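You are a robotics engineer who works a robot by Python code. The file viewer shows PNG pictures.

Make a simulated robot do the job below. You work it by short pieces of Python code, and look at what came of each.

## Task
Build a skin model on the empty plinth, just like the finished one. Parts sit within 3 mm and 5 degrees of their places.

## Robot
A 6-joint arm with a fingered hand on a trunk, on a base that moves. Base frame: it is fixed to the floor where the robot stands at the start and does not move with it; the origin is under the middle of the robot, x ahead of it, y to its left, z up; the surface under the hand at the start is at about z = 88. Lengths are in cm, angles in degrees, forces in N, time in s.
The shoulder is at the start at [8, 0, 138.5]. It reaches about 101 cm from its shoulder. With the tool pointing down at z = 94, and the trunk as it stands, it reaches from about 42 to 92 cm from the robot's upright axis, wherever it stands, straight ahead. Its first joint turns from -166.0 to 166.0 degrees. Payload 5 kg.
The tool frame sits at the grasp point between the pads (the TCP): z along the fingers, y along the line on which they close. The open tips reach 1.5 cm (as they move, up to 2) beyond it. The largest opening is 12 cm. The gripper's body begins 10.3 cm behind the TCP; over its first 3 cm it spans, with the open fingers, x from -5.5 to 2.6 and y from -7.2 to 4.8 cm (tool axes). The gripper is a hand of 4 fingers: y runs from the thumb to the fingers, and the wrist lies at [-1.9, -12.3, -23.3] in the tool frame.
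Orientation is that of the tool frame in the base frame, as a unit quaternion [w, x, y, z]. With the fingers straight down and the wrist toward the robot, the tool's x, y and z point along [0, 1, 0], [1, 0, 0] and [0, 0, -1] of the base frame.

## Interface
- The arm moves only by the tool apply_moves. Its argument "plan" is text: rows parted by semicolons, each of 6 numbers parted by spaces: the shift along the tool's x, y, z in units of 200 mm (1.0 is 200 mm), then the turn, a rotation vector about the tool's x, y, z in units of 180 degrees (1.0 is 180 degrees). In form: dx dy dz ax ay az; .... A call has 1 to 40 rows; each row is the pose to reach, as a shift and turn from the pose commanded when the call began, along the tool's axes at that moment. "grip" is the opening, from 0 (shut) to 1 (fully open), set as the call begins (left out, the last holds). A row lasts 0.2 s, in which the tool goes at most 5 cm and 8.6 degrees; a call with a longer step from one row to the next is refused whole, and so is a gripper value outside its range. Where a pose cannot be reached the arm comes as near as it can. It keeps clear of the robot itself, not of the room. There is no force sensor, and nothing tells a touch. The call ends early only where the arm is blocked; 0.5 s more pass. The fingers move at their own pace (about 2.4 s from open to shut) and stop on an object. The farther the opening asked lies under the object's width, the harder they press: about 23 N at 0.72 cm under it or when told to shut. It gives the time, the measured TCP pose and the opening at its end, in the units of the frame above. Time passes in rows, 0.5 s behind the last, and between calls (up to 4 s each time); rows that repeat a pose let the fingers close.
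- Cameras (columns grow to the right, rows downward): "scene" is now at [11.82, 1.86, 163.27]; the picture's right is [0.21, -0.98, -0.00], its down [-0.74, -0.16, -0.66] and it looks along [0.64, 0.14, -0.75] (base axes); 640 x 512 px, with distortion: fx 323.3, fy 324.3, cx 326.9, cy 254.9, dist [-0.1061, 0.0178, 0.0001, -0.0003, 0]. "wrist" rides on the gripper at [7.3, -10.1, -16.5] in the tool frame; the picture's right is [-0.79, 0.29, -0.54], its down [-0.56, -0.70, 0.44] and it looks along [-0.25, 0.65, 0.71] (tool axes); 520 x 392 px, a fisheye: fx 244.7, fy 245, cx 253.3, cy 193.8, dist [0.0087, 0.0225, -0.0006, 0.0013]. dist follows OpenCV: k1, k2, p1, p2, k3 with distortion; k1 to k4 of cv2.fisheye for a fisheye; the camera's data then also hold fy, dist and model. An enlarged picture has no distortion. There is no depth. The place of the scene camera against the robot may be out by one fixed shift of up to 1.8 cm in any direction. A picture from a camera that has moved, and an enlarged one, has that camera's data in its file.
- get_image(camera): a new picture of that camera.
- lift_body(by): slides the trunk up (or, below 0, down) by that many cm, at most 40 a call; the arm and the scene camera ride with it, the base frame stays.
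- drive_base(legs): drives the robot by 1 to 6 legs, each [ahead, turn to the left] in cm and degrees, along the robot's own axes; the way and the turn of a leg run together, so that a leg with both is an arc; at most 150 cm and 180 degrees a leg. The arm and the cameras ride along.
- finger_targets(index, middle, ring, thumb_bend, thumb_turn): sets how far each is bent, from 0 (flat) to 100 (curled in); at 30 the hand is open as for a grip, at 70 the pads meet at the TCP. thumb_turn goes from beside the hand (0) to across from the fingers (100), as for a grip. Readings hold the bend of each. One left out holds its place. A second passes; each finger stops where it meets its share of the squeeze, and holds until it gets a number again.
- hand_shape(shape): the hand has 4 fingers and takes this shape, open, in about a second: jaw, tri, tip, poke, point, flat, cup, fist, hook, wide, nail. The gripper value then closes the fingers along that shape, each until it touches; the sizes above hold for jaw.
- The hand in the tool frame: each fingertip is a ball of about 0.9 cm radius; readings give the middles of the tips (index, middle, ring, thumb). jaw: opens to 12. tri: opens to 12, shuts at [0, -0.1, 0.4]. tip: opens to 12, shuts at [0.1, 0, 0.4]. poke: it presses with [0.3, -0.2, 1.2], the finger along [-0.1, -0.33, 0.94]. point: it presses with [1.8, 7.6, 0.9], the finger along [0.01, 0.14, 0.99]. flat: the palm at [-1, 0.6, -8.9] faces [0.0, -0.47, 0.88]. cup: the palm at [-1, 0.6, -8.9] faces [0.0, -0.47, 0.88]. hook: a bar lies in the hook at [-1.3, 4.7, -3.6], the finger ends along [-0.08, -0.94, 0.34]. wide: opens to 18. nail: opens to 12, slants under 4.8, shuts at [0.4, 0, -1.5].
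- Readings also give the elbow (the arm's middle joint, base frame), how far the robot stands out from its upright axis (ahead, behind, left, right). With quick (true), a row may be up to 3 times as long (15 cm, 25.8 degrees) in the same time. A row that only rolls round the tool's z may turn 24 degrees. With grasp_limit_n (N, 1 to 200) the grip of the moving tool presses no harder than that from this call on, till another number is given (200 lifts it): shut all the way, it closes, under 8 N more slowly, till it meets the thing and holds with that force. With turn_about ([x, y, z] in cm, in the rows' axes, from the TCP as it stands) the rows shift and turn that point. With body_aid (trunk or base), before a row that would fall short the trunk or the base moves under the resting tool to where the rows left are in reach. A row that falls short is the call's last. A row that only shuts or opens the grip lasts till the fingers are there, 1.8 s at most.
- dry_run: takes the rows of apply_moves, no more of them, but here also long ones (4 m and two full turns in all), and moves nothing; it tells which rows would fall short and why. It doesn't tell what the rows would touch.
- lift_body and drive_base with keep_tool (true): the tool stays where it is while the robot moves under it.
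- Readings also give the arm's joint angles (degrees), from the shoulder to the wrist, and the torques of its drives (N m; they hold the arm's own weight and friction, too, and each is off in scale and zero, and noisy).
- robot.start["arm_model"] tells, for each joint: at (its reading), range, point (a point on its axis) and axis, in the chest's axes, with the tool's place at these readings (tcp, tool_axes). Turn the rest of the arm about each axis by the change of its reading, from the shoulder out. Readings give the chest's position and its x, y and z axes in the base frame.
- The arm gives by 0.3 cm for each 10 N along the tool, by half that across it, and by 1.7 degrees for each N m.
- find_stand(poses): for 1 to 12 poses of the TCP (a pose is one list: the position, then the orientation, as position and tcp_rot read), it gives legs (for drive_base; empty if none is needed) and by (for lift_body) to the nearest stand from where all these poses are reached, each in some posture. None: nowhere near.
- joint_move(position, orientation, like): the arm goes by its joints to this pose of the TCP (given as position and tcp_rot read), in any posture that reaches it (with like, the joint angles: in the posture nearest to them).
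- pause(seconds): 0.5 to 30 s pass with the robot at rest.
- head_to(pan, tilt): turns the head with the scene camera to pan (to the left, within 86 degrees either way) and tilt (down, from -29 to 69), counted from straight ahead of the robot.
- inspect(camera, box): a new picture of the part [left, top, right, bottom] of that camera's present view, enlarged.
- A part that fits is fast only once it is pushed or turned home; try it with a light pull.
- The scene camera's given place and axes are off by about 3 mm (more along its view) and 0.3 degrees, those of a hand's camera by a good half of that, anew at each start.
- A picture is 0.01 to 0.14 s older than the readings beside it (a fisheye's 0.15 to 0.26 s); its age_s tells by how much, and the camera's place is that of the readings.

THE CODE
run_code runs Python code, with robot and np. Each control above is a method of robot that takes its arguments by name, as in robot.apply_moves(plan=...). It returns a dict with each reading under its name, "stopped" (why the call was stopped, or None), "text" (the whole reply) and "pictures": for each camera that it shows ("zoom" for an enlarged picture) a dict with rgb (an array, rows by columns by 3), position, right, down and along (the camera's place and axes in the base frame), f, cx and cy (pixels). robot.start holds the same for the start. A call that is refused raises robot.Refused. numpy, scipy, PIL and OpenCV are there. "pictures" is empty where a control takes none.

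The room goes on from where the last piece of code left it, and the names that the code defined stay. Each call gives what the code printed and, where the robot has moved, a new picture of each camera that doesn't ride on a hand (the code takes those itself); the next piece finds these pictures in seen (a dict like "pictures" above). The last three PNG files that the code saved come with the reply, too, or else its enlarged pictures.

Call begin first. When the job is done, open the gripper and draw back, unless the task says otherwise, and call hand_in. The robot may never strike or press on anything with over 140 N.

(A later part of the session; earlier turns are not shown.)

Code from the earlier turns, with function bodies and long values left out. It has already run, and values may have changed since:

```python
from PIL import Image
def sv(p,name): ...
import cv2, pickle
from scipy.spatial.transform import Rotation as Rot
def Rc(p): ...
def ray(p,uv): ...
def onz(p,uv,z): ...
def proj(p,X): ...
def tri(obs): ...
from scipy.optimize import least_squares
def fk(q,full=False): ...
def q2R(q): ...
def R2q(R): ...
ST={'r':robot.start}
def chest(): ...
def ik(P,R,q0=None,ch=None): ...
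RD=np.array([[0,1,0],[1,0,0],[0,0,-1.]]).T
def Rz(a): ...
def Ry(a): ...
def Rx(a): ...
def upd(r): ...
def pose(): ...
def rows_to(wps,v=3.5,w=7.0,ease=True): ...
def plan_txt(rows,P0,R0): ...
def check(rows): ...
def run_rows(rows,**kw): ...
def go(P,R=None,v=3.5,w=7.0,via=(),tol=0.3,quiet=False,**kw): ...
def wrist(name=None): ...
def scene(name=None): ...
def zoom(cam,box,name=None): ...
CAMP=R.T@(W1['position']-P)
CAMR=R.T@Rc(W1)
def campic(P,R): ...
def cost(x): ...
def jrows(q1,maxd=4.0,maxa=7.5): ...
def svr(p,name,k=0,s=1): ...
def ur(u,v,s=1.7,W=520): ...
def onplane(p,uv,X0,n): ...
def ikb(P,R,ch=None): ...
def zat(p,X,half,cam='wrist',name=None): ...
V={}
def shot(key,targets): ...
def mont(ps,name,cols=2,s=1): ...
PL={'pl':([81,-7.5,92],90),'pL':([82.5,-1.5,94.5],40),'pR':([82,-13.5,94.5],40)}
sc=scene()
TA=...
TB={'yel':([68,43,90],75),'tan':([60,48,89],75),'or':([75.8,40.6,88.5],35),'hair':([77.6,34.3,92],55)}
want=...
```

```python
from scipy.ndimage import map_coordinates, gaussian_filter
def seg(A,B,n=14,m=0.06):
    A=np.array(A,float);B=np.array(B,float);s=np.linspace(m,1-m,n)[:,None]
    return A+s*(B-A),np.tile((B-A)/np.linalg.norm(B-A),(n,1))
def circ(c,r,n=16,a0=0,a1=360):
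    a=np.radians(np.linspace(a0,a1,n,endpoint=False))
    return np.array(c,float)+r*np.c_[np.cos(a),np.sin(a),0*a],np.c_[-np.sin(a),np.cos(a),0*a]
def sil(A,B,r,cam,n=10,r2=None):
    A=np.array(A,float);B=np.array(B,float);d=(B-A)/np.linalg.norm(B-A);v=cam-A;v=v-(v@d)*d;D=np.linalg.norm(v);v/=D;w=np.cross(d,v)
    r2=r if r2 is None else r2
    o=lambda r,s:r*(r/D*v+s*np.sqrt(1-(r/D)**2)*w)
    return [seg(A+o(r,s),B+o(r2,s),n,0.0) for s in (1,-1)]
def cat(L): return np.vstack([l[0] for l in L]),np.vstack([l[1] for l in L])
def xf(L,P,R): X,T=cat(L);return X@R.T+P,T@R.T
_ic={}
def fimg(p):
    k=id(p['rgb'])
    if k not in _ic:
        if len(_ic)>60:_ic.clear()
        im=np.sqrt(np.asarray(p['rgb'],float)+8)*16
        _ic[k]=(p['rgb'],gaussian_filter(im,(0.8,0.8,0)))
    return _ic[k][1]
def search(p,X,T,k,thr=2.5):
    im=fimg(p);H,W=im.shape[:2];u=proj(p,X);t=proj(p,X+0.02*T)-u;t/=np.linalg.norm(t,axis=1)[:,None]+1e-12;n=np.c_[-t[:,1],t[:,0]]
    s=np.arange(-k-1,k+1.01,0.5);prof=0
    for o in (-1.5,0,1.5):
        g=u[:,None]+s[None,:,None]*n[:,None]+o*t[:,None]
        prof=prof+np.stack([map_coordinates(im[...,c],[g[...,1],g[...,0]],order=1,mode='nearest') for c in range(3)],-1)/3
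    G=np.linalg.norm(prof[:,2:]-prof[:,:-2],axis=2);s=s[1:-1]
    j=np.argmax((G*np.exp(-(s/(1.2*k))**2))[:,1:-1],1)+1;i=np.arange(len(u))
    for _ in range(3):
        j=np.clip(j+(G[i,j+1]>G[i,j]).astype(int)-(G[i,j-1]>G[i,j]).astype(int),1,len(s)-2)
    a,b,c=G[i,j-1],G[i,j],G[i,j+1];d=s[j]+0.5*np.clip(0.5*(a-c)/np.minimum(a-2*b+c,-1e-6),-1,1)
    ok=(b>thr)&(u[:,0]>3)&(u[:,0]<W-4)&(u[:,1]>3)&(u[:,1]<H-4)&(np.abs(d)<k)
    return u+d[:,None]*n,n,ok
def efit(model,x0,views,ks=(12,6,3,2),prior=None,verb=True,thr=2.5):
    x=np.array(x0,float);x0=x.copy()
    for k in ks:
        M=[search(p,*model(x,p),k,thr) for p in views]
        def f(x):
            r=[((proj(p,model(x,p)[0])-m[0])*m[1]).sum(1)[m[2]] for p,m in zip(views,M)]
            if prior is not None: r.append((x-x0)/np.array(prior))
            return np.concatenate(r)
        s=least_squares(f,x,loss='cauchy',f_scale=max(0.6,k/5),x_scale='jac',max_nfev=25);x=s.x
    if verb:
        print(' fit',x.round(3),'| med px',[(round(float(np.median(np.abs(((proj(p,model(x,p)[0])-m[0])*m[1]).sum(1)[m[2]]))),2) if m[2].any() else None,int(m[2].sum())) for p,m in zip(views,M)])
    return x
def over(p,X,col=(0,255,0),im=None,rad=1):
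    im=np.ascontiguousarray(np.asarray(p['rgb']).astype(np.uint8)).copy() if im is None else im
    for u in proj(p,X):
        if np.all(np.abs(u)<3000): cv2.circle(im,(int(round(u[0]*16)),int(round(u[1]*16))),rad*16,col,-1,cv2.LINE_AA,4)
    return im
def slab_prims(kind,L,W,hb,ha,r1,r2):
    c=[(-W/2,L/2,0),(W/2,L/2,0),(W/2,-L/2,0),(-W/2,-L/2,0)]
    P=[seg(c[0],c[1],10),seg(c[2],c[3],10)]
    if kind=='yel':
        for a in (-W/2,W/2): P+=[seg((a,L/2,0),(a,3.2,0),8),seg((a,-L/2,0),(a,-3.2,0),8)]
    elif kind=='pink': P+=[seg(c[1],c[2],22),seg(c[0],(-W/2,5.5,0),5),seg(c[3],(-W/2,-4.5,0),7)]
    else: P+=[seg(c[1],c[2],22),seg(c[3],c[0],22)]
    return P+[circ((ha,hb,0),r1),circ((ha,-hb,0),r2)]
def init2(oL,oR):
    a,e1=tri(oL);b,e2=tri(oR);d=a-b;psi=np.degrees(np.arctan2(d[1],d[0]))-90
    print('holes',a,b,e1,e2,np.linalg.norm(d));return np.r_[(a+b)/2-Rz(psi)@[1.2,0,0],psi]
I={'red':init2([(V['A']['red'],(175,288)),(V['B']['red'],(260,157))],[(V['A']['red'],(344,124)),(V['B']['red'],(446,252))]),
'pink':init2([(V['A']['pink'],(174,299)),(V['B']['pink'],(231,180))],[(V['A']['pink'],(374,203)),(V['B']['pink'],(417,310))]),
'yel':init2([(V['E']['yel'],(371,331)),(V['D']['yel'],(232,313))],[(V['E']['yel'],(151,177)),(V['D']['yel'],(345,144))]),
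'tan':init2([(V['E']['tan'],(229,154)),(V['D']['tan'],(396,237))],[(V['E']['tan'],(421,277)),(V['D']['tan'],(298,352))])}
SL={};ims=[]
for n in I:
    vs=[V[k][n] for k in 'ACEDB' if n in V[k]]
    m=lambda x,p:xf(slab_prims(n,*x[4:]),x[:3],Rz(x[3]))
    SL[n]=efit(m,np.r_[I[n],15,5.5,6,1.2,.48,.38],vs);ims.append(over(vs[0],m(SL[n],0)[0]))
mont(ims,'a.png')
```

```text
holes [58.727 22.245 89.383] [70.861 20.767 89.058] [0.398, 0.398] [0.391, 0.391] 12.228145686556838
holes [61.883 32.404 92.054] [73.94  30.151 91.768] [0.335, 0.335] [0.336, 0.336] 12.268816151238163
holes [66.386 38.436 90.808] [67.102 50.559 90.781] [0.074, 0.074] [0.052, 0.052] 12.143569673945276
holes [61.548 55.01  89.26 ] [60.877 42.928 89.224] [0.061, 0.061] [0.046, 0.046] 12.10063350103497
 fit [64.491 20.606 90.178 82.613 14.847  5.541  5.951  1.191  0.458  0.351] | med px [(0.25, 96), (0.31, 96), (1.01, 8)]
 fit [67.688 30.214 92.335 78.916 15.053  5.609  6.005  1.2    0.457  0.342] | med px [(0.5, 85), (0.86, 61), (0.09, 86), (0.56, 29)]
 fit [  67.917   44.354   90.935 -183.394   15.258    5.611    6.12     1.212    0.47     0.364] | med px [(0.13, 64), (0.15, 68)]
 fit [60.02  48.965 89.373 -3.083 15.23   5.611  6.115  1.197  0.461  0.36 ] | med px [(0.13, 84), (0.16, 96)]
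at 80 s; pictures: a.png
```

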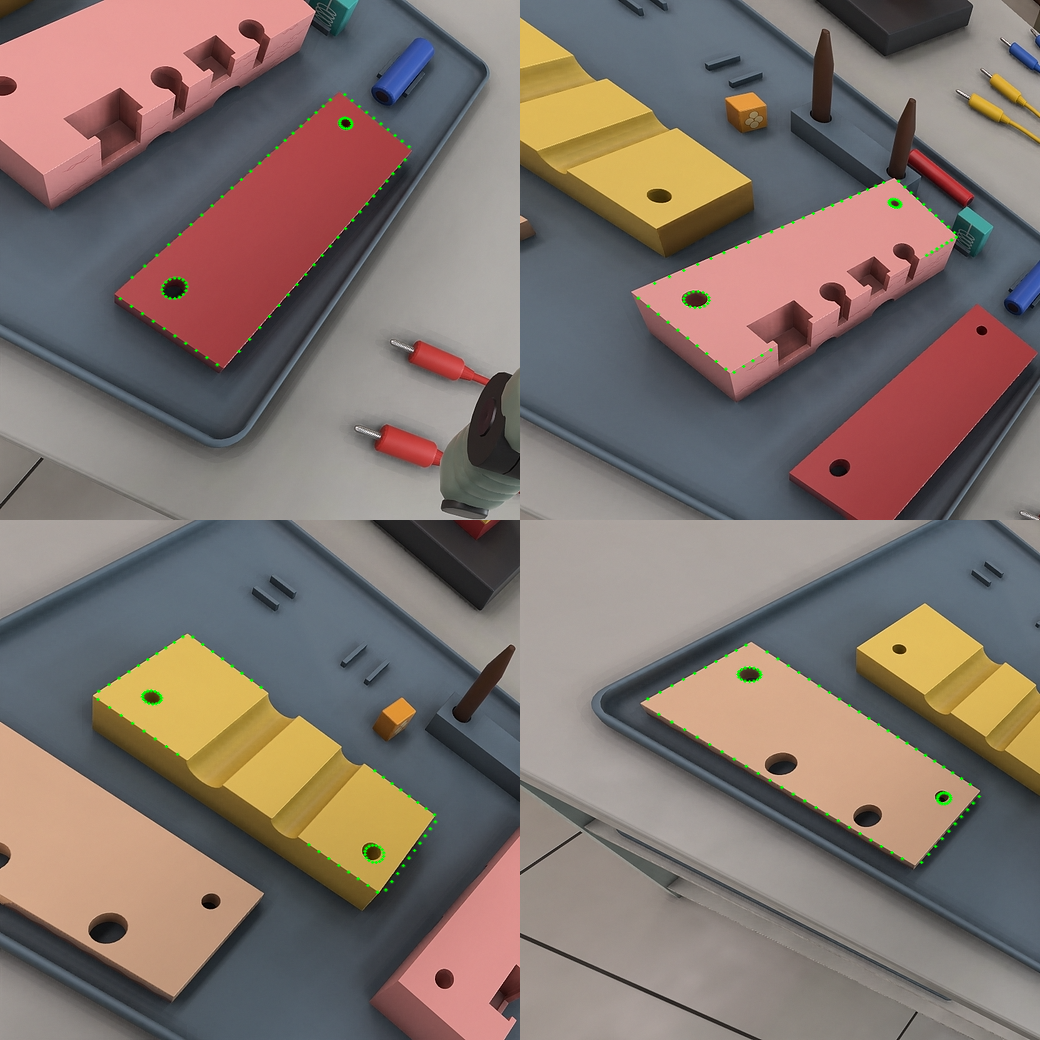

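```python
CMD={'P':pose()[0],'R':pose()[1],'n':1}
def mpose():
    r=ST['r'];return np.array(r['position'],float),q2R(r['tcp_rot'])
def pose(): return CMD['P'].copy(),CMD['R'].copy()
def resync(): CMD['P'],CMD['R']=mpose();CMD['n']=1
def blend():
    P,R=mpose();CMD['n']=min(CMD['n']+1,5);k=1/CMD['n']
    CMD['P']=CMD['P']+k*(P-CMD['P']);CMD['R']=Rot.from_rotvec(k*Rot.from_matrix(R@CMD['R'].T).as_rotvec()).as_matrix()@CMD['R']
def run_rows(rows,**kw):
    for i in range(0,len(rows),36):
        ch=rows[i:i+36];P0,R0=pose()
        r=upd(robot.apply_moves(plan=plan_txt(ch,P0,R0),**kw));kw.pop('grip',None)
        CMD['P'],CMD['R']=np.array(ch[-1][0],float),ch[-1][1]
        if r.get('stopped') or 'short' in r['text']:
            print(r['text']);resync();raise RuntimeError('stopped')
    return r
def wait(s=0.5): return upd(robot.pause(seconds=s))
def go(P,R=None,v=3.5,w=7.0,via=(),tol=0.3,quiet=False,free=True,**kw):
    P=np.array(P,float);R=pose()[1] if R is None else R
    rows=rows_to(list(via)+[(P,R)],v,w)
    e,q,ez=check(rows)
    if e>tol: raise RuntimeError('IK fails %.2f %s'%(e,q))
    run_rows(rows,**kw);r=wait()
    p_,R_=mpose()
    if not quiet: print('at',p_,'err',(p_-P).round(2),'rot',np.degrees(Rot.from_matrix(R_@R.T).as_rotvec()).round(2),'w',r['width'])
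    if free: blend()
    return r
Vold=V;V={}
wait();shot('B',TA)
go([77,34,107],Rz(80)@RD);shot('D',{**TB,'pink':TA['pink']})
go([60,32,105],Rz(0)@RD);shot('E',{**TB,'pink':TA['pink']})
go([60,21,105],Rz(-40)@RD);shot('C',TA)
go([62,12,105],Rz(0)@RD);shot('A',TA)
go([70,-10,108],Rz(-50)@RD);shot('p2',PL)
go([72,-22,106],Rz(0)@RD);shot('p1',PL)
go([77,-19,107],Rz(30)@RD);shot('p3',PL)
for k in V:
    r=V[k]['r'];P=np.array(r['position']);R=q2R(r['tcp_rot']);p=V[k]['full']
    print(k,R.T@(p['position']-P),'camTCP',(p['position']-Rc(p)@CAMR.T@np.array([7.3,-10.13,-16.42])-want[k][0]).round(2))
for n in I:
    vs=[V[k][n] for k in 'ACEDB' if n in V[k]]
    m=lambda x,p:xf(slab_prims(n,*x[4:]),x[:3],Rz(x[3]))
    SL[n]=efit(m,SL[n],vs,ks=(14,10,6,4))
```

```text
at [ 77.19  33.85 107.07] err [ 0.19 -0.15  0.07] rot [-0.23  0.02  0.02] w 11.98
at [ 60.08  32.2  105.02] err [0.08 0.2  0.02] rot [-0.32 -0.32  0.  ] w 11.98
at [ 59.92  21.04 104.97] err [-0.08  0.04 -0.03] rot [-0.21 -0.1  -0.1 ] w 11.98
at [ 61.97  12.13 105.03] err [-0.03  0.13  0.03] rot [ 0.   -0.32  0.  ] w 11.98
at [ 69.86 -10.01 107.9 ] err [-0.14 -0.01 -0.1 ] rot [-0.08  0.22 -0.01] w 11.98
at [ 71.92 -22.07 105.97] err [-0.08 -0.07 -0.03] rot [-0.08 -0.08 -0.24] w 11.98
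at [ 76.93 -19.06 107.03] err [-0.07 -0.06  0.03] rot [-0.18  0.37 -0.  ] w 11.98
B [  7.339 -10.049 -16.401] camTCP [ 0.02  0.25 -0.04]
D [  7.301  -9.891 -16.423] camTCP [0.27 0.09 0.1 ]
E [  7.217 -10.177 -16.409] camTCP [0.04 0.14 0.01]
C [  7.302 -10.27  -16.46 ] camTCP [-0.19  0.12  0.02]
A [  7.17  -10.098 -16.297] camTCP [-0.02 -0.05 -0.09]
p2 [  7.382 -10.237 -16.464] camTCP [-0.17  0.06 -0.01]
p1 [  7.324 -10.088 -16.485] camTCP [-0.05 -0.05  0.03]
p3 [  7.41  -10.14  -16.414] camTCP [-0.11 -0.01  0.05]
 fit [64.592 20.464 89.806 82.676 15.04   5.601  6.021  1.207  0.465  0.358] | med px [(0.84, 96), (0.11, 96), (0.76, 96)]
 fit [67.62  30.084 92.463 78.595 15.056  5.623  6.018  1.208  0.454  0.347] | med px [(1.27, 85), (0.38, 86), (0.36, 86), (0.25, 78), (0.31, 86)]
 fit [  67.923   44.296   91.078 -183.511   15.047    5.599    6.023    1.202    0.465    0.362] | med px [(0.09, 84), (0.07, 84)]
 fit [60.057 48.923 89.507 -3.212 15.074  5.602  6.024  1.205  0.459  0.358] | med px [(0.05, 96), (0.07, 96)]
at 98 s; pictures: scene, 158_zoom.png, 159_zoom.png, 160_zoom.png
```

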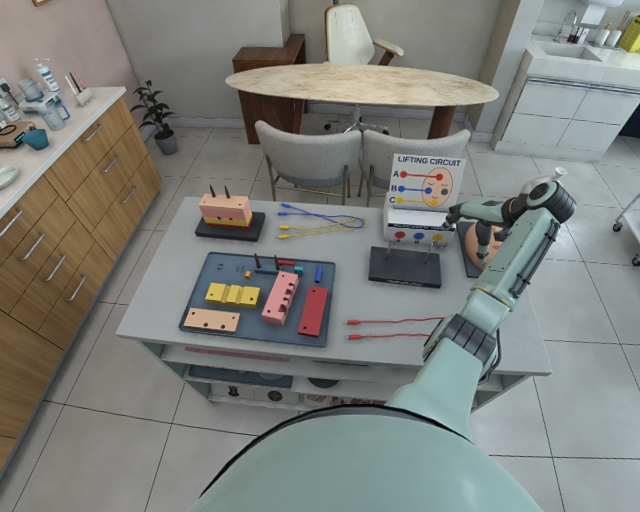

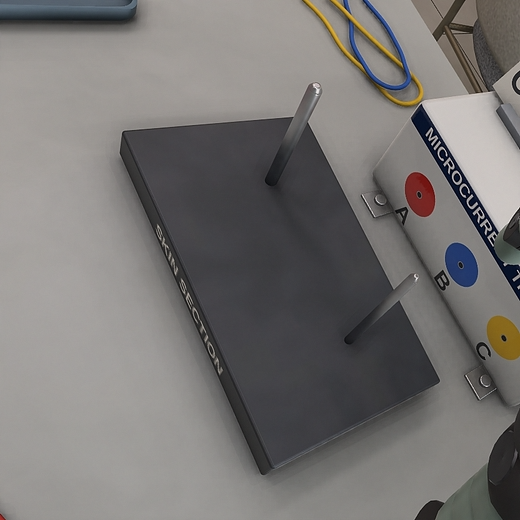

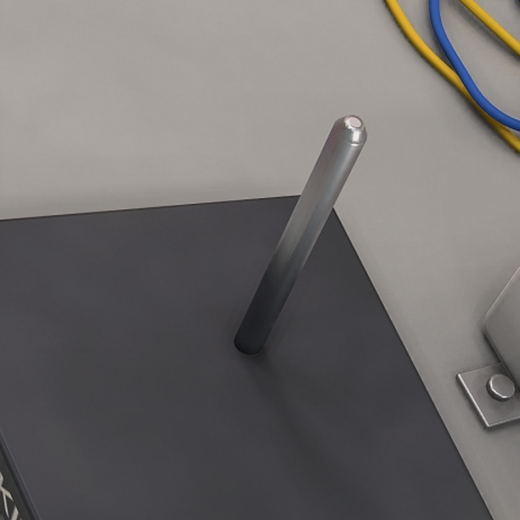

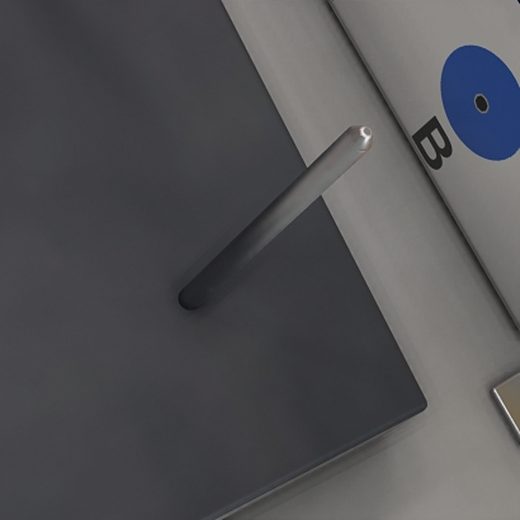

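```python
MC=np.zeros(6)
def cor(p,mc=None):
    if p.get('cor'): return p
    mc=MC if mc is None else mc
    C=Rc(p);C2=C@Rot.from_rotvec(np.radians(mc[3:])).as_matrix();d=dict(p)
    d.update(position=np.array(p['position'])+C@mc[:3],right=C2[:,0],down=C2[:,1],along=C2[:,2],cor=True);return d
def plinth_prims(x,p,posts=True):
    # x: X,Y,Z(top),psi,rL,rR,H,a0,a1,Lp
    R=Rz(x[3]);cam=R.T@(np.array(p['position'])-x[:3]);a0,a1,Lp=x[7:10]
    P=[seg((a1,Lp/2,0),(a1,-Lp/2,0),20)]
    for b,r in ((6,x[4]),(-6,x[5])): P+=sil((1.2,b,2.5),(1.2,b,8.3),r,cam,14)
    return xf(P,x[:3],R)
tL=tri([(V['p3']['pL'],(354,124)),(Vold['p1']['pL'],(314,132))]);tR=tri([(V['p3']['pR'],(367,132)),(Vold['p1']['pR'],(343,127))]);print(tL,tR)
bL=tri([(V['p3']['pL'],(249,341)),(Vold['p1']['pL'],(290,357))]);print(bL)
pv=[V[k][n] for k in ('p1','p2','p3') for n in ('pL','pR')]
d=tL[0]-tR[0];psi=np.degrees(np.arctan2(d[1],d[0]))-90;c=(tL[0]+tR[0])/2-Rz(psi)@[1.2,0,0]
def post_m(x,p):
    R=Rz(x[3]);cam=R.T@(np.array(p['position'])-x[:3]);P=[]
    for b,r in ((6,x[4]),(-6,x[5])): P+=sil((1.2,b,1.0),(1.2,b,8.3),r,cam,16)
    return xf(P,x[:3],R)
PX=efit(post_m,[c[0],c[1],bL[0][2],psi,.35,.27],pv,ks=(8,5,3),prior=[1,1,1e-3,5,1,1])
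mont([over(p,post_m(PX,p)[0]) for p in pv],'a.png',3,0.8)
names=list(SL);items=[(i,n,V[k][n]) for i,n in enumerate(names) for k in 'ACEDB' if n in V[k]]
def smod(n,x): return xf(slab_prims(n,15,5.6,6,1.2,.46,.36),x[:3],Rz(x[3]))
x=np.r_[np.concatenate([SL[n][:4] for n in names]),np.zeros(6)]
for k in (6,4,3):
    M=[search(cor(p,x[-6:]),*smod(n,x[4*i:4*i+4]),k) for i,n,p in items]
    def f(x): return np.concatenate([((proj(cor(p,x[-6:]),smod(n,x[4*i:4*i+4])[0])-m[0])*m[1]).sum(1)[m[2]] for (i,n,p),m in zip(items,M)]+[x[-6:]/np.array([.15]*3+[.15]*3)*0.5])
    s=least_squares(f,x,loss='cauchy',f_scale=0.7,x_scale='jac');x=s.x
    print(np.median(np.abs(s.fun)),x[-6:])
print(x[:-6].reshape(-1,4));xcal=x
```

```text
(array([ 82.384,  -1.487, 100.681]), [0.031, 0.031]) (array([ 81.392, -13.16 , 100.59 ]), [0.031, 0.031])
(array([82.056, -1.735, 91.881]), [0.057, 0.057])
code25:12: RuntimeWarning: invalid value encountered in sqrt
  o=lambda r,s:r*(r/D*v+s*np.sqrt(1-(r/D)**2)*w)
 fit [80.727 -7.109 91.881 -6.277  0.393  0.236] | med px [(0.34, 32), (0.92, 11), (0.26, 3), (0.31, 16), (0.35, 31), (0.34, 26)]
0.1975799649702869 [-0.032  0.013 -0.028  0.074  0.09   0.144]
0.19282635342084634 [-0.032  0.016 -0.026  0.075  0.086  0.143]
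0.1962570931775008 [-0.025  0.013 -0.029  0.078  0.083  0.143]
[[  64.604   20.514   89.966   82.503]
 [  67.616   30.109   92.588   78.454]
 [  67.914   44.299   91.228 -183.619]
 [  60.077   48.92    89.679   -3.3  ]]
at 98 s; pictures: a.png
```

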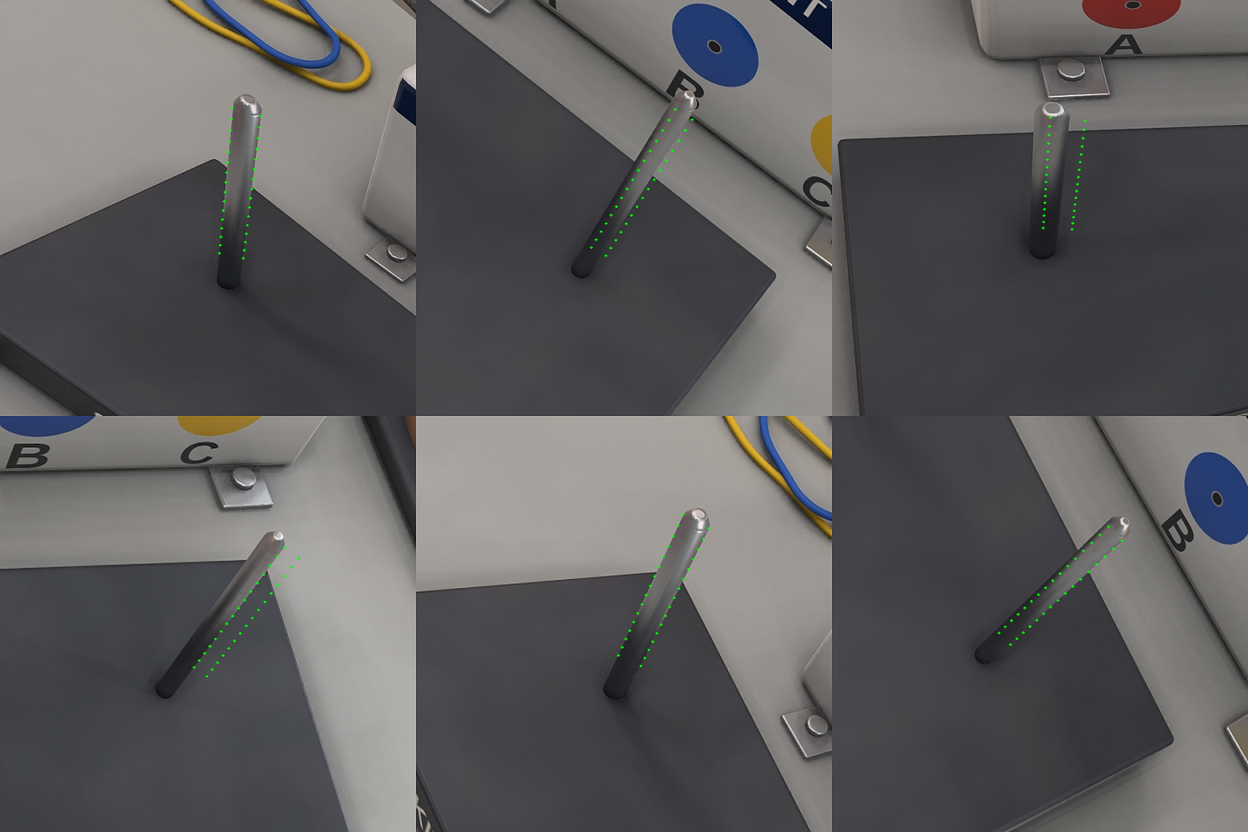

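```python
MC=xcal[-6:].copy()
for i,n in enumerate(names): SL[n]=xcal[4*i:4*i+4].copy()
for k in V:
    for n in V[k]:
        if n!='r': V[k][n]=cor(V[k][n])
_wrist=wrist;_zoom=zoom
def wrist(name=None): return cor(_wrist(name))
def zoom(cam,box,name=None):
    p=_zoom(cam,box,name);return cor(p) if cam=='wrist' else p
tL=tri([(V['p1']['pL'],(308.5,124.5)),(V['p2']['pL'],(275,134.5)),(V['p3']['pL'],(354,124))]);tR=tri([(V['p1']['pR'],(341.5,118.5)),(V['p2']['pR'],(347.5,150.5)),(V['p3']['pR'],(367,132))]);print(tL,tR,np.linalg.norm(tL[0]-tR[0]))
bL=tri([(V['p1']['pL'],(286,349)),(V['p2']['pL'],(263,309)),(V['p3']['pL'],(249,341))]);print(bL)
pv=[V[k][n] for k in ('p1','p2','p3') for n in ('pL','pR')]
d=tL[0]-tR[0];psi=np.degrees(np.arctan2(d[1],d[0]))-90;c=(tL[0]+tR[0])/2-Rz(psi)@[1.2,0,0]
PX=efit(post_m,[c[0],c[1],bL[0][2],psi,.4,.3],pv,ks=(5,3,2),prior=[1,1,1e-3,5,1,1])
mont([over(p,post_m(PX,p)[0]) for p in pv],'a.png',3,0.6)
mont([V[k]['pl'] for k in ('p1','p2','p3')]+[V['A']['pink']],'b.png')
```

```text
(array([ 82.95 ,  -1.014, 100.26 ]), [0.082, 0.023, 0.103]) (array([ 81.785, -13.024, 100.273]), [0.081, 0.014, 0.077]) 12.066371621433357
(array([82.928, -1.011, 90.794]), [0.126, 0.021, 0.124])
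 fit [81.199 -6.879 90.794 -5.762  0.397  0.298] | med px [(0.27, 32), (1.32, 24), (0.49, 29), (0.26, 32), (1.6, 8), (0.36, 29)]
at 98 s; pictures: a.png, b.png
```

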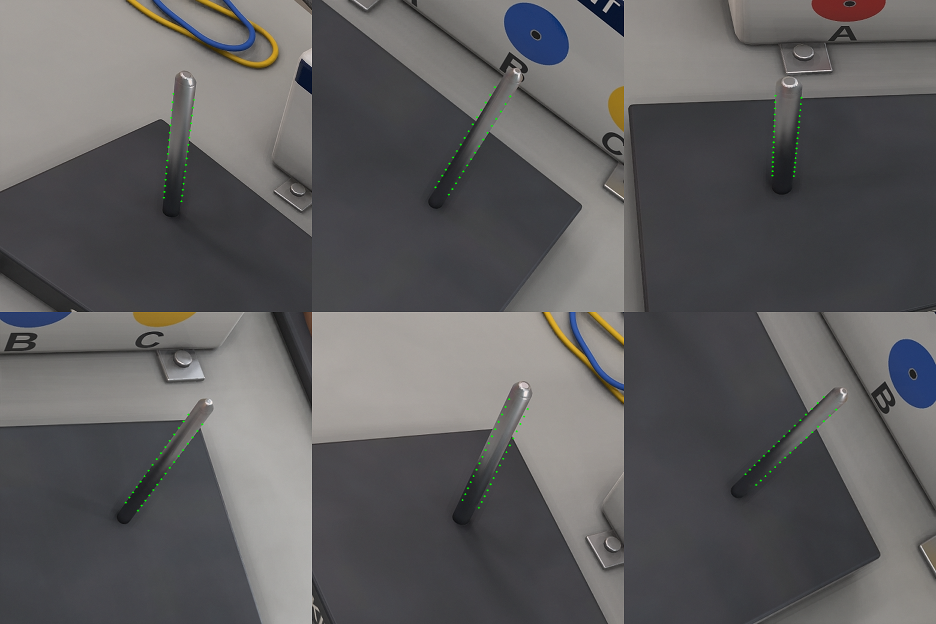

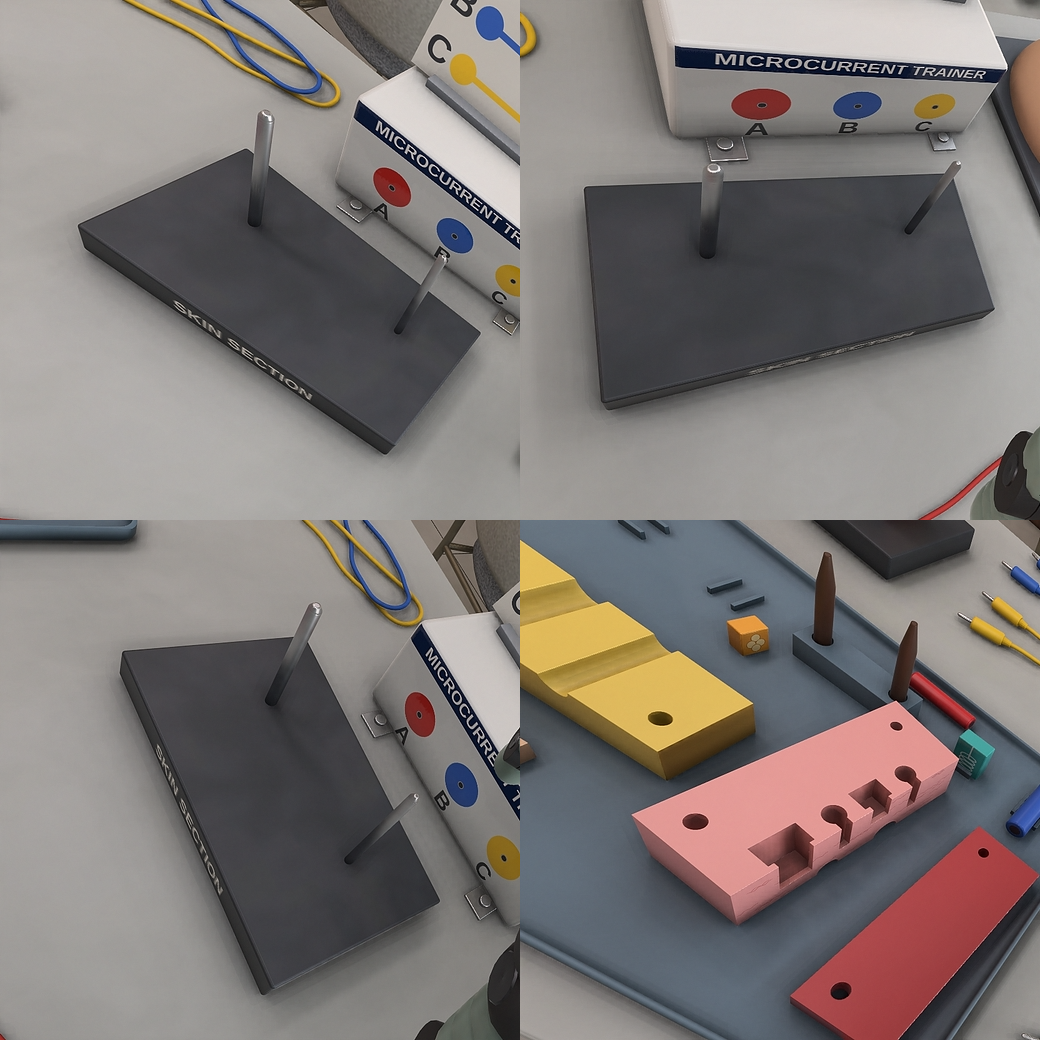

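```python
a,b,c=[V[k]['pl'] for k in ('p1','p2','p3')]
for n,o in dict(FL=[(79,225),(83,401),(123,131)],FR=[(394,446),(474,310),(272,470)],BR=[(480,332),(433,174),(439,381)],BL=[(248,149),(64,187),None],sockA=[(391,188),(242,105),(419,195)],sockB=[(454,236),(338,105),(461,265)],sockC=[(513,281),(416,106),(507,339)],boxTL=[(357,104),(156,47),(418,105)]).items():
    print(n,tri([(p,u) for p,u in zip((a,b,c),o) if u]))
def height(p,uv,X):
    # z at which the ray passes the vertical through X
    d=ray(p,uv)[0];o=np.array(p['position']);t=((X[:2]-o[:2])@d[:2])/(d[:2]@d[:2]);Y=o+t*d;return Y[2],np.linalg.norm(Y[:2]-X[:2])
def W_(n,a,b,z=0): x=SL[n];return x[:3]+Rz(x[3])@[a,b,z]
print('tray',height(V['A']['pink'],(215,404),W_('pink',-2.8,7.5)),height(V['A']['pink'],(147,260),W_('yel',2.8,7.5)),height(V['A']['pink'],(234,214),W_('yel',-2.8,7.5)))
# pockets of the pink slab
p=V['D']['pink'];X=[W_('pink',a,b) for a in(-2.8,2.8) for b in (-7.5,7.5)];print(proj(p,X))
def rect(p,O,psi,ar,br,s=60):
    # top-down picture of the plane through O: right = -b, up = +a
    A=np.arange(ar[1],ar[0],-1/s);B=np.arange(br[1],br[0],-1/s);bb,aa=np.meshgrid(B,A)
    X=np.c_[aa.ravel(),bb.ravel(),0*aa.ravel()]@Rz(psi).T+O;u=proj(p,X).astype(np.float32)
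    im=cv2.remap(np.asarray(p['rgb']).astype(np.uint8),u[:,0].reshape(aa.shape),u[:,1].reshape(aa.shape),cv2.INTER_CUBIC)
    for a in range(int(np.ceil(ar[0])),int(ar[1])+1):
        for b in range(int(np.ceil(br[0])),int(br[1])+1):
            cv2.drawMarker(im,(int(round((br[1]-b)*s)),int(round((ar[1]-a)*s))),(0,255,0) if a or b else (255,255,0),cv2.MARKER_CROSS,5 if a or b else 11)
    return im
mont([rect(V[k][n],SL[n][:3],SL[n][3],(-3,3),(-8,8)) for k,n in (('D','pink'),('C','pink'),('E','yel'),('E','tan'))],'a.png',1)
```

```text
FL (array([76.284,  4.522, 90.621]), [0.104, 0.02, 0.098])
FR (array([ 74.202, -17.264,  90.328]), [0.124, 0.028, 0.111])
BR (array([ 85.812, -18.268,  90.782]), [0.097, 0.046, 0.14])
BL (array([88.246,  3.475, 90.437]), [0.098, 0.098])
sockA (array([92.002, -5.868, 92.184]), [0.079, 0.042, 0.118])
sockB (array([ 91.751, -12.085,  92.216]), [0.062, 0.083, 0.129])
sockC (array([ 91.536, -18.389,  92.21 ]), [0.112, 0.037, 0.103])
boxTL (array([92.278, -1.414, 97.01 ]), [0.037, 0.155, 0.155])
tray (np.float64(88.46557238571475), np.float64(0.04904988437383788)) (np.float64(88.33791163617207), np.float64(0.04432924462117724)) (np.float64(88.03780251017156), np.float64(0.07701128747444683))
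[[432.546 266.831]
 [175.497 144.818]
 [482.043 177.776]
 [270.341  61.195]]
at 98 s; pictures: a.png
```

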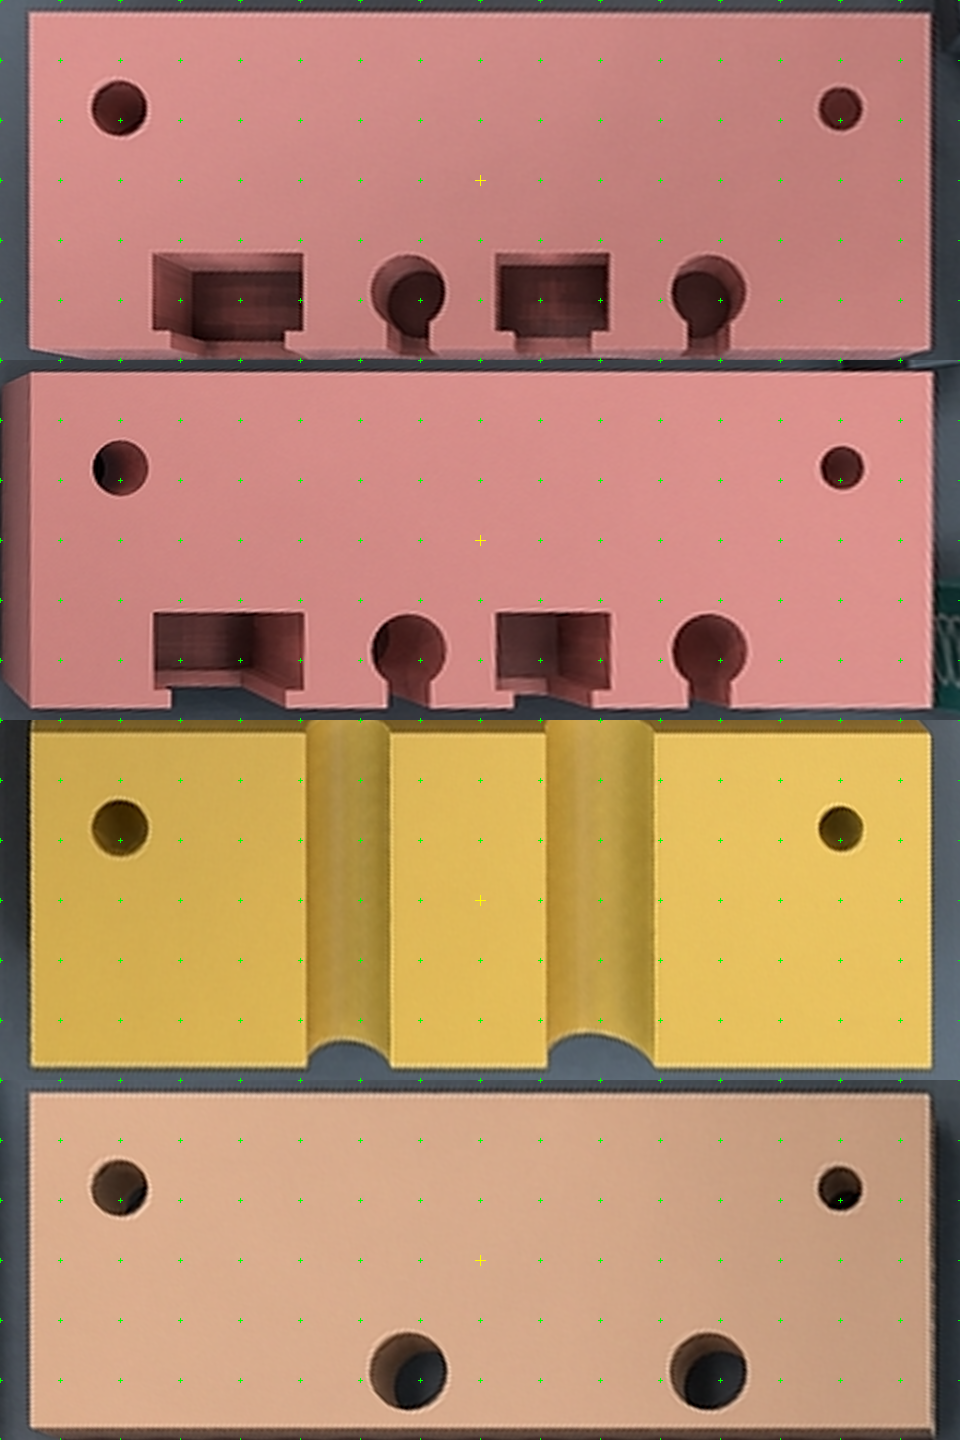

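```python
TH={'red':1.6,'yel':2.8,'pink':4.2,'tan':1.3};ZT=88.4
def grip(w,n=1,**kw):
    r=upd(robot.apply_moves(plan=';'.join(['0 0 0 0 0 0']*n),grip=float(np.clip(w/12,0,1)),**kw));r=wait()
    return r
def hand(r=None):
    r=r or ST['r'];print(r['shape'],'w',r['width'],'tips',r['fingertips'],'bend',r['bend'])
go([66,14,104],Rz(82.5)@RD,via=[([70,-5,108],Rz(40)@RD)])
ims=[]
for sh in ('jaw','tri','tip','nail'):
    upd(robot.hand_shape(shape=sh))
    for w in (7.2,5.6,3,1.2):
        grip(w);hand()
        if w in (5.6,1.2):
            sc=scene();ims.append(zat(sc,pose()[0]+[0,-1,4],45,'scene'))
    if sh in('jaw','nail'): ims.append(zat(wrist(),pose()[0],110))
mont(ims[:5],'a.png',3,0.7);mont(ims[5:],'b.png',3,0.7)
```

```text
Traceback (most recent call last):
  File "code30", line 8, in <module>
    go([66,14,104],Rz(82.5)@RD,via=[([70,-5,108],Rz(40)@RD)])
    ~~^^^^^^^^^^^^^^^^^^^^^^^^^^^^^^^^^^^^^^^^^^^^^^^^^^^^^^^
  File "code26", line 23, in go
    if e>tol: raise RuntimeError('IK fails %.2f %s'%(e,q))
              ^^^^^^^^^^^^^^^^^^^^^^^^^^^^^^^^^^^^^^^^^^^^
RuntimeError: IK fails 3.02 [  10.459   22.786    0.     100.464   43.818 -115.     -71.704]
at 98 s; pictures: none, as the robot has not moved
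```

```python
def trunk(z,keep=False):
    by=z-ST['r']['chest position'][2]
    r=upd(robot.lift_body(by=float(by),keep_tool=True) if keep else robot.lift_body(by=float(by)));wait()
    if not keep: CMD['P']=CMD['P']+[0,0,by];CMD['n']=1
    blend();print('trunk',ST['r']['chest position'],ST['r']['position'])
trunk(151)
go([70,16,103],Rz(82.5)@RD,via=[([73,-3,108],Rz(40)@RD)])
ims=[]
for sh in ('jaw','tri','tip','nail'):
    upd(robot.hand_shape(shape=sh))
    for w in (7.2,5.6,3,1.2):
        grip(w);hand()
        if w in (5.6,1.2):
            sc=scene();ims.append(zat(sc,pose()[0]+[0,-1,4],45,'scene'))
    if sh in('jaw','nail'): ims.append(zat(wrist(),pose()[0],110))
mont(ims[:5],'a.png',3,0.7);mont(ims[5:],'b.png',3,0.7)
```

```text
trunk [9.0, 13.38, 151.04] [77.06, -18.96, 112.12]
at [ 69.89  15.89 103.02] err [-0.11 -0.11  0.02] rot [ 0.09 -0.35 -0.18] w 11.98
jaw w 7.12 tips [[0.79, 4.51, 0.49], [-1.41, 4.49, 0.49], [-3.51, 4.61, -0.02], [0.06, -4.7, 0.29]] bend [46.0, 46.0, 46.0, 47.0, 100.0]
jaw w 5.6 tips [[0.84, 3.7, 0.5], [-1.41, 3.69, 0.5], [-3.54, 3.78, -0.06], [0.0, -3.76, 0.35]] bend [51.0, 51.0, 51.0, 51.0, 100.0]
jaw w 3.16 tips [[0.71, 2.35, 0.5], [-1.35, 2.45, 0.51], [-3.51, 2.47, 0.06], [0.02, -2.48, 0.22]] bend [60.0, 60.0, 60.0, 59.0, 100.0]
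jaw w 1.1 tips [[0.68, 1.49, 0.43], [-1.42, 1.51, 0.52], [-3.52, 1.6, -0.03], [-0.01, -1.62, 0.37]] bend [67.0, 66.0, 66.0, 67.0, 100.0]
tri w 7.13 tips [[1.16, 4.51, 0.52], [-1.13, 4.53, 0.5], [-3.22, -0.81, -6.43], [-0.02, -4.59, 0.33]] bend [46.0, 46.0, 95.0, 46.0, 99.0]
tri w 5.62 tips [[1.07, 3.62, 0.43], [-1.17, 3.74, 0.53], [-3.33, -0.85, -6.63], [0.06, -3.81, 0.26]] bend [51.0, 52.0, 95.0, 51.0, 100.0]
tri w 2.84 tips [[1.12, 2.39, 0.4], [-1.07, 2.36, 0.54], [-3.33, -0.85, -6.63], [0.05, -2.52, 0.41]] bend [60.0, 60.0, 95.0, 61.0, 100.0]
tri w 1.27 tips [[1.05, 1.58, 0.43], [-1.11, 1.49, 0.43], [-3.33, -0.85, -6.63], [-0.03, -1.63, 0.38]] bend [66.0, 66.0, 95.0, 66.0, 100.0]
tip w 7.08 tips [[-0.02, 4.36, 0.43], [-1.13, -0.44, -5.43], [-3.26, -0.82, -6.59], [-0.01, -4.64, 0.33]] bend [46.0, 93.0, 95.0, 46.0, 100.0]
tip w 5.65 tips [[-0.02, 3.74, 0.48], [-1.13, -0.44, -5.43], [-3.26, -0.82, -6.59], [0.07, -3.82, 0.38]] bend [51.0, 93.0, 95.0, 51.0, 100.0]
tip w 2.75 tips [[0.09, 2.41, 0.55], [-1.11, -0.38, -5.64], [-3.31, -0.83, -6.61], [0.08, -2.58, 0.31]] bend [59.0, 93.0, 95.0, 60.0, 100.0]
tip w 1.18 tips [[0.11, 1.48, 0.51], [-1.27, -0.36, -5.49], [-3.27, -0.8, -6.56], [0.01, -1.54, 0.4]] bend [65.0, 93.0, 95.0, 66.0, 100.0]
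nail w 7.2 tips [[-0.02, 4.42, 0.53], [-1.27, -0.36, -5.49], [-3.27, -0.8, -6.56], [-0.04, -4.69, 0.35]] bend [46.0, 93.0, 95.0, 46.0, 100.0]
nail w 5.52 tips [[0.08, 3.76, -0.91], [-1.12, -0.38, -5.55], [-3.19, -0.85, -6.48], [0.15, -3.87, -1.02]] bend [57.0, 93.0, 95.0, 41.0, 100.0]
nail w 2.94 tips [[0.37, 2.43, -1.4], [-1.12, -0.38, -5.55], [-3.31, -0.83, -6.55], [0.23, -2.52, -1.65]] bend [71.0, 93.0, 95.0, 48.0, 100.0]
nail w 1.29 tips [[0.52, 1.49, -1.45], [-1.12, -0.38, -5.55], [-3.31, -0.83, -6.55], [0.33, -1.58, -1.78]] bend [73.0, 93.0, 95.0, 48.0, 100.0]
at 138 s; pictures: scene, a.png, b.png
```

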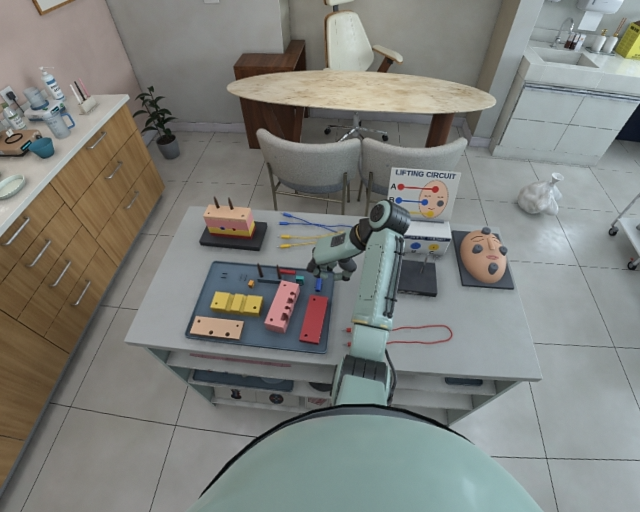

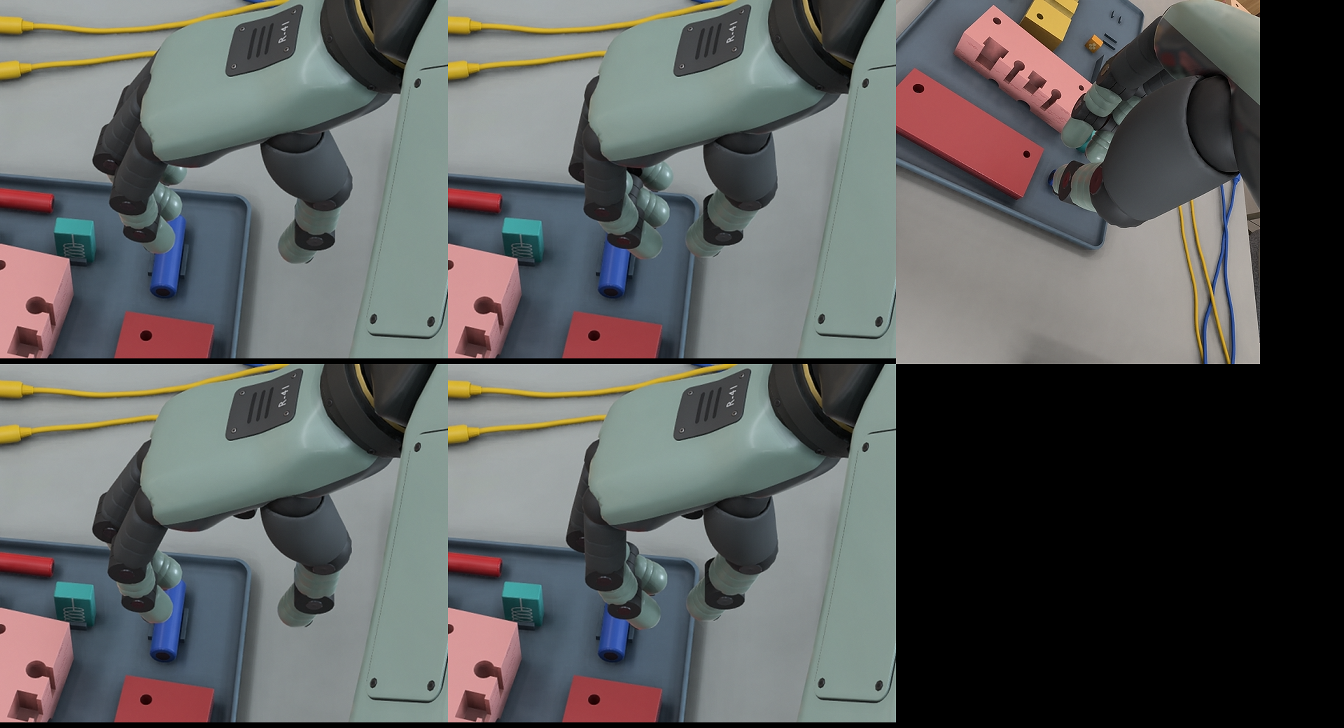

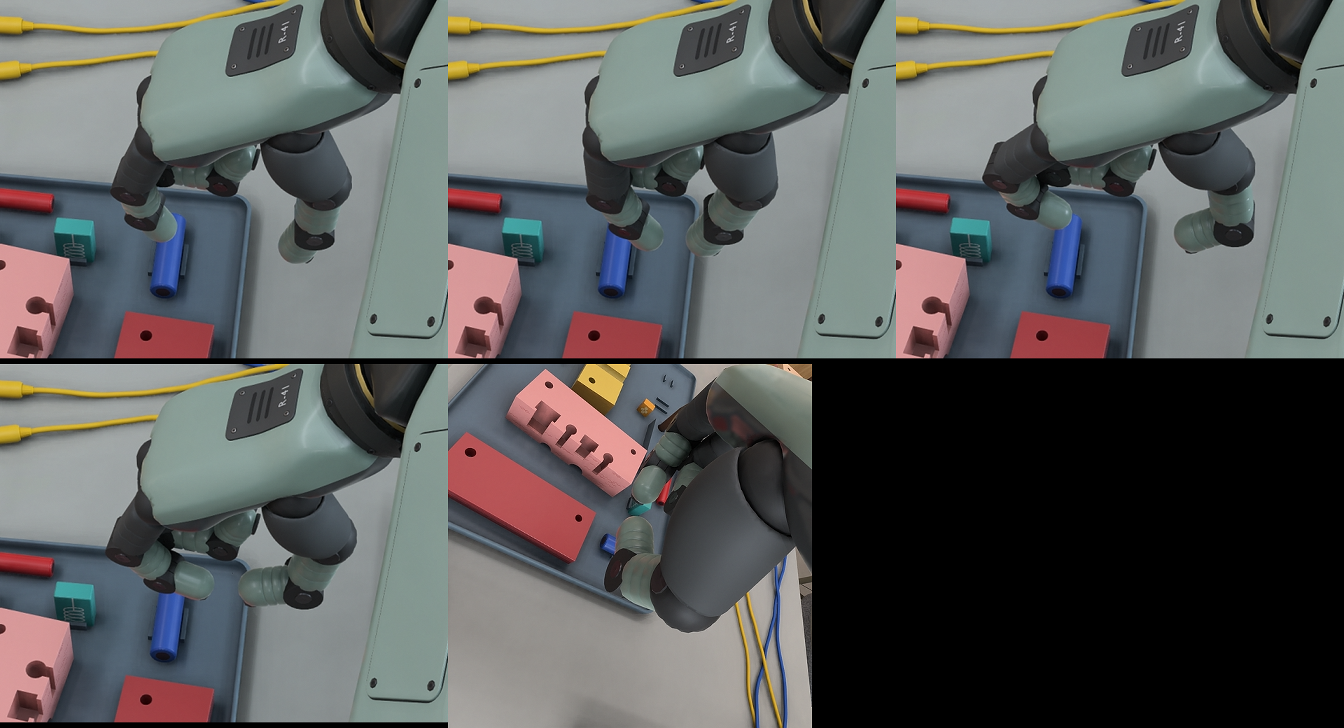

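```python
upd(robot.hand_shape(shape='tri'));grip(6.7);hand()
x=SL['red'];Rg=Rz(x[3])@RD
G=W_('red',0.03,0.2);G[2]=89.95
go(G+[0,0,4.5],Rg,via=[(G+[3,-1,9],Rg)])
p=wrist();z1=zat(p,W_('red',0,3),95)
im=over(z1,smod('red',x)[0])
sc=scene();z2=zat(sc,G+[0,0,4],55,'scene')
mont([im,z2],'a.png')
Image.fromarray(rect(V['C']['red'],np.r_[x[:2],89.0],x[3],(-7,8),(-9,9),35)).save('b.png')
```

```text
tri w 6.7 tips [[1.08, 4.29, 0.51], [-1.22, 4.35, 0.45], [-3.26, -0.78, -6.44], [-0.02, -4.41, 0.34]] bend [48.0, 48.0, 95.0, 47.0, 100.0]
at [64.39 20.49 94.6 ] err [-0.02 -0.08  0.15] rot [ 0.09 -0.35 -0.18] w 6.71
at 143 s; pictures: scene, a.png, b.png
```

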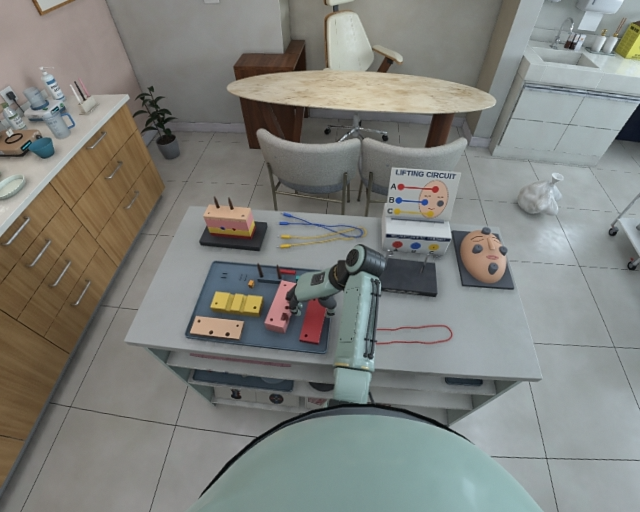

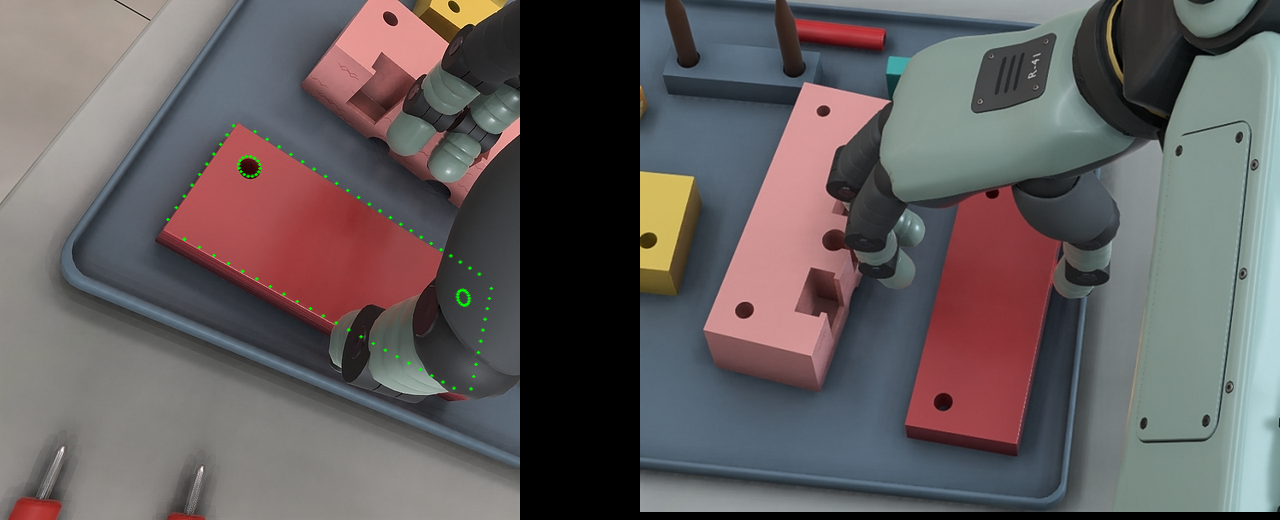

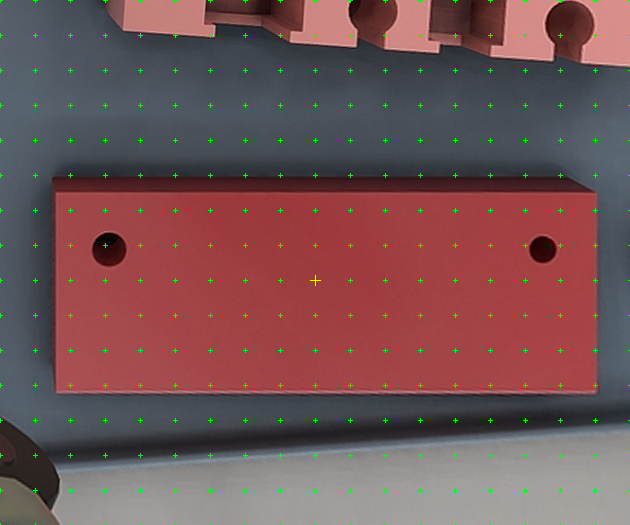

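```python
mont([rect(p_,np.r_[x[:2],89.0],x[3],(-6,-2),(-1,5),80) for p_ in (V['A']['red'],V['B']['red'],V['C']['red'],z1)],'a.png')
for p_ in (V['A']['red'],V['B']['red'],V['C']['red'],z1):
    c=Rz(x[3]).T@(p_['position']-np.r_[x[:2],89.0]);print(c,c[0]+4.5,(c[0]+4.5)/c[2])
```

```text
[-2.861 12.594 32.271] 1.638950821418959 0.050786685134756426
[-11.097  -7.915  32.341] -6.5973227648560275 -0.20399033427099847
[11.687  9.484 32.381] 16.187025628066753 0.49988832297533037
[-10.229   7.63   21.971] -5.729071024593889 -0.2607522218119423
at 143 s; pictures: a.png
```

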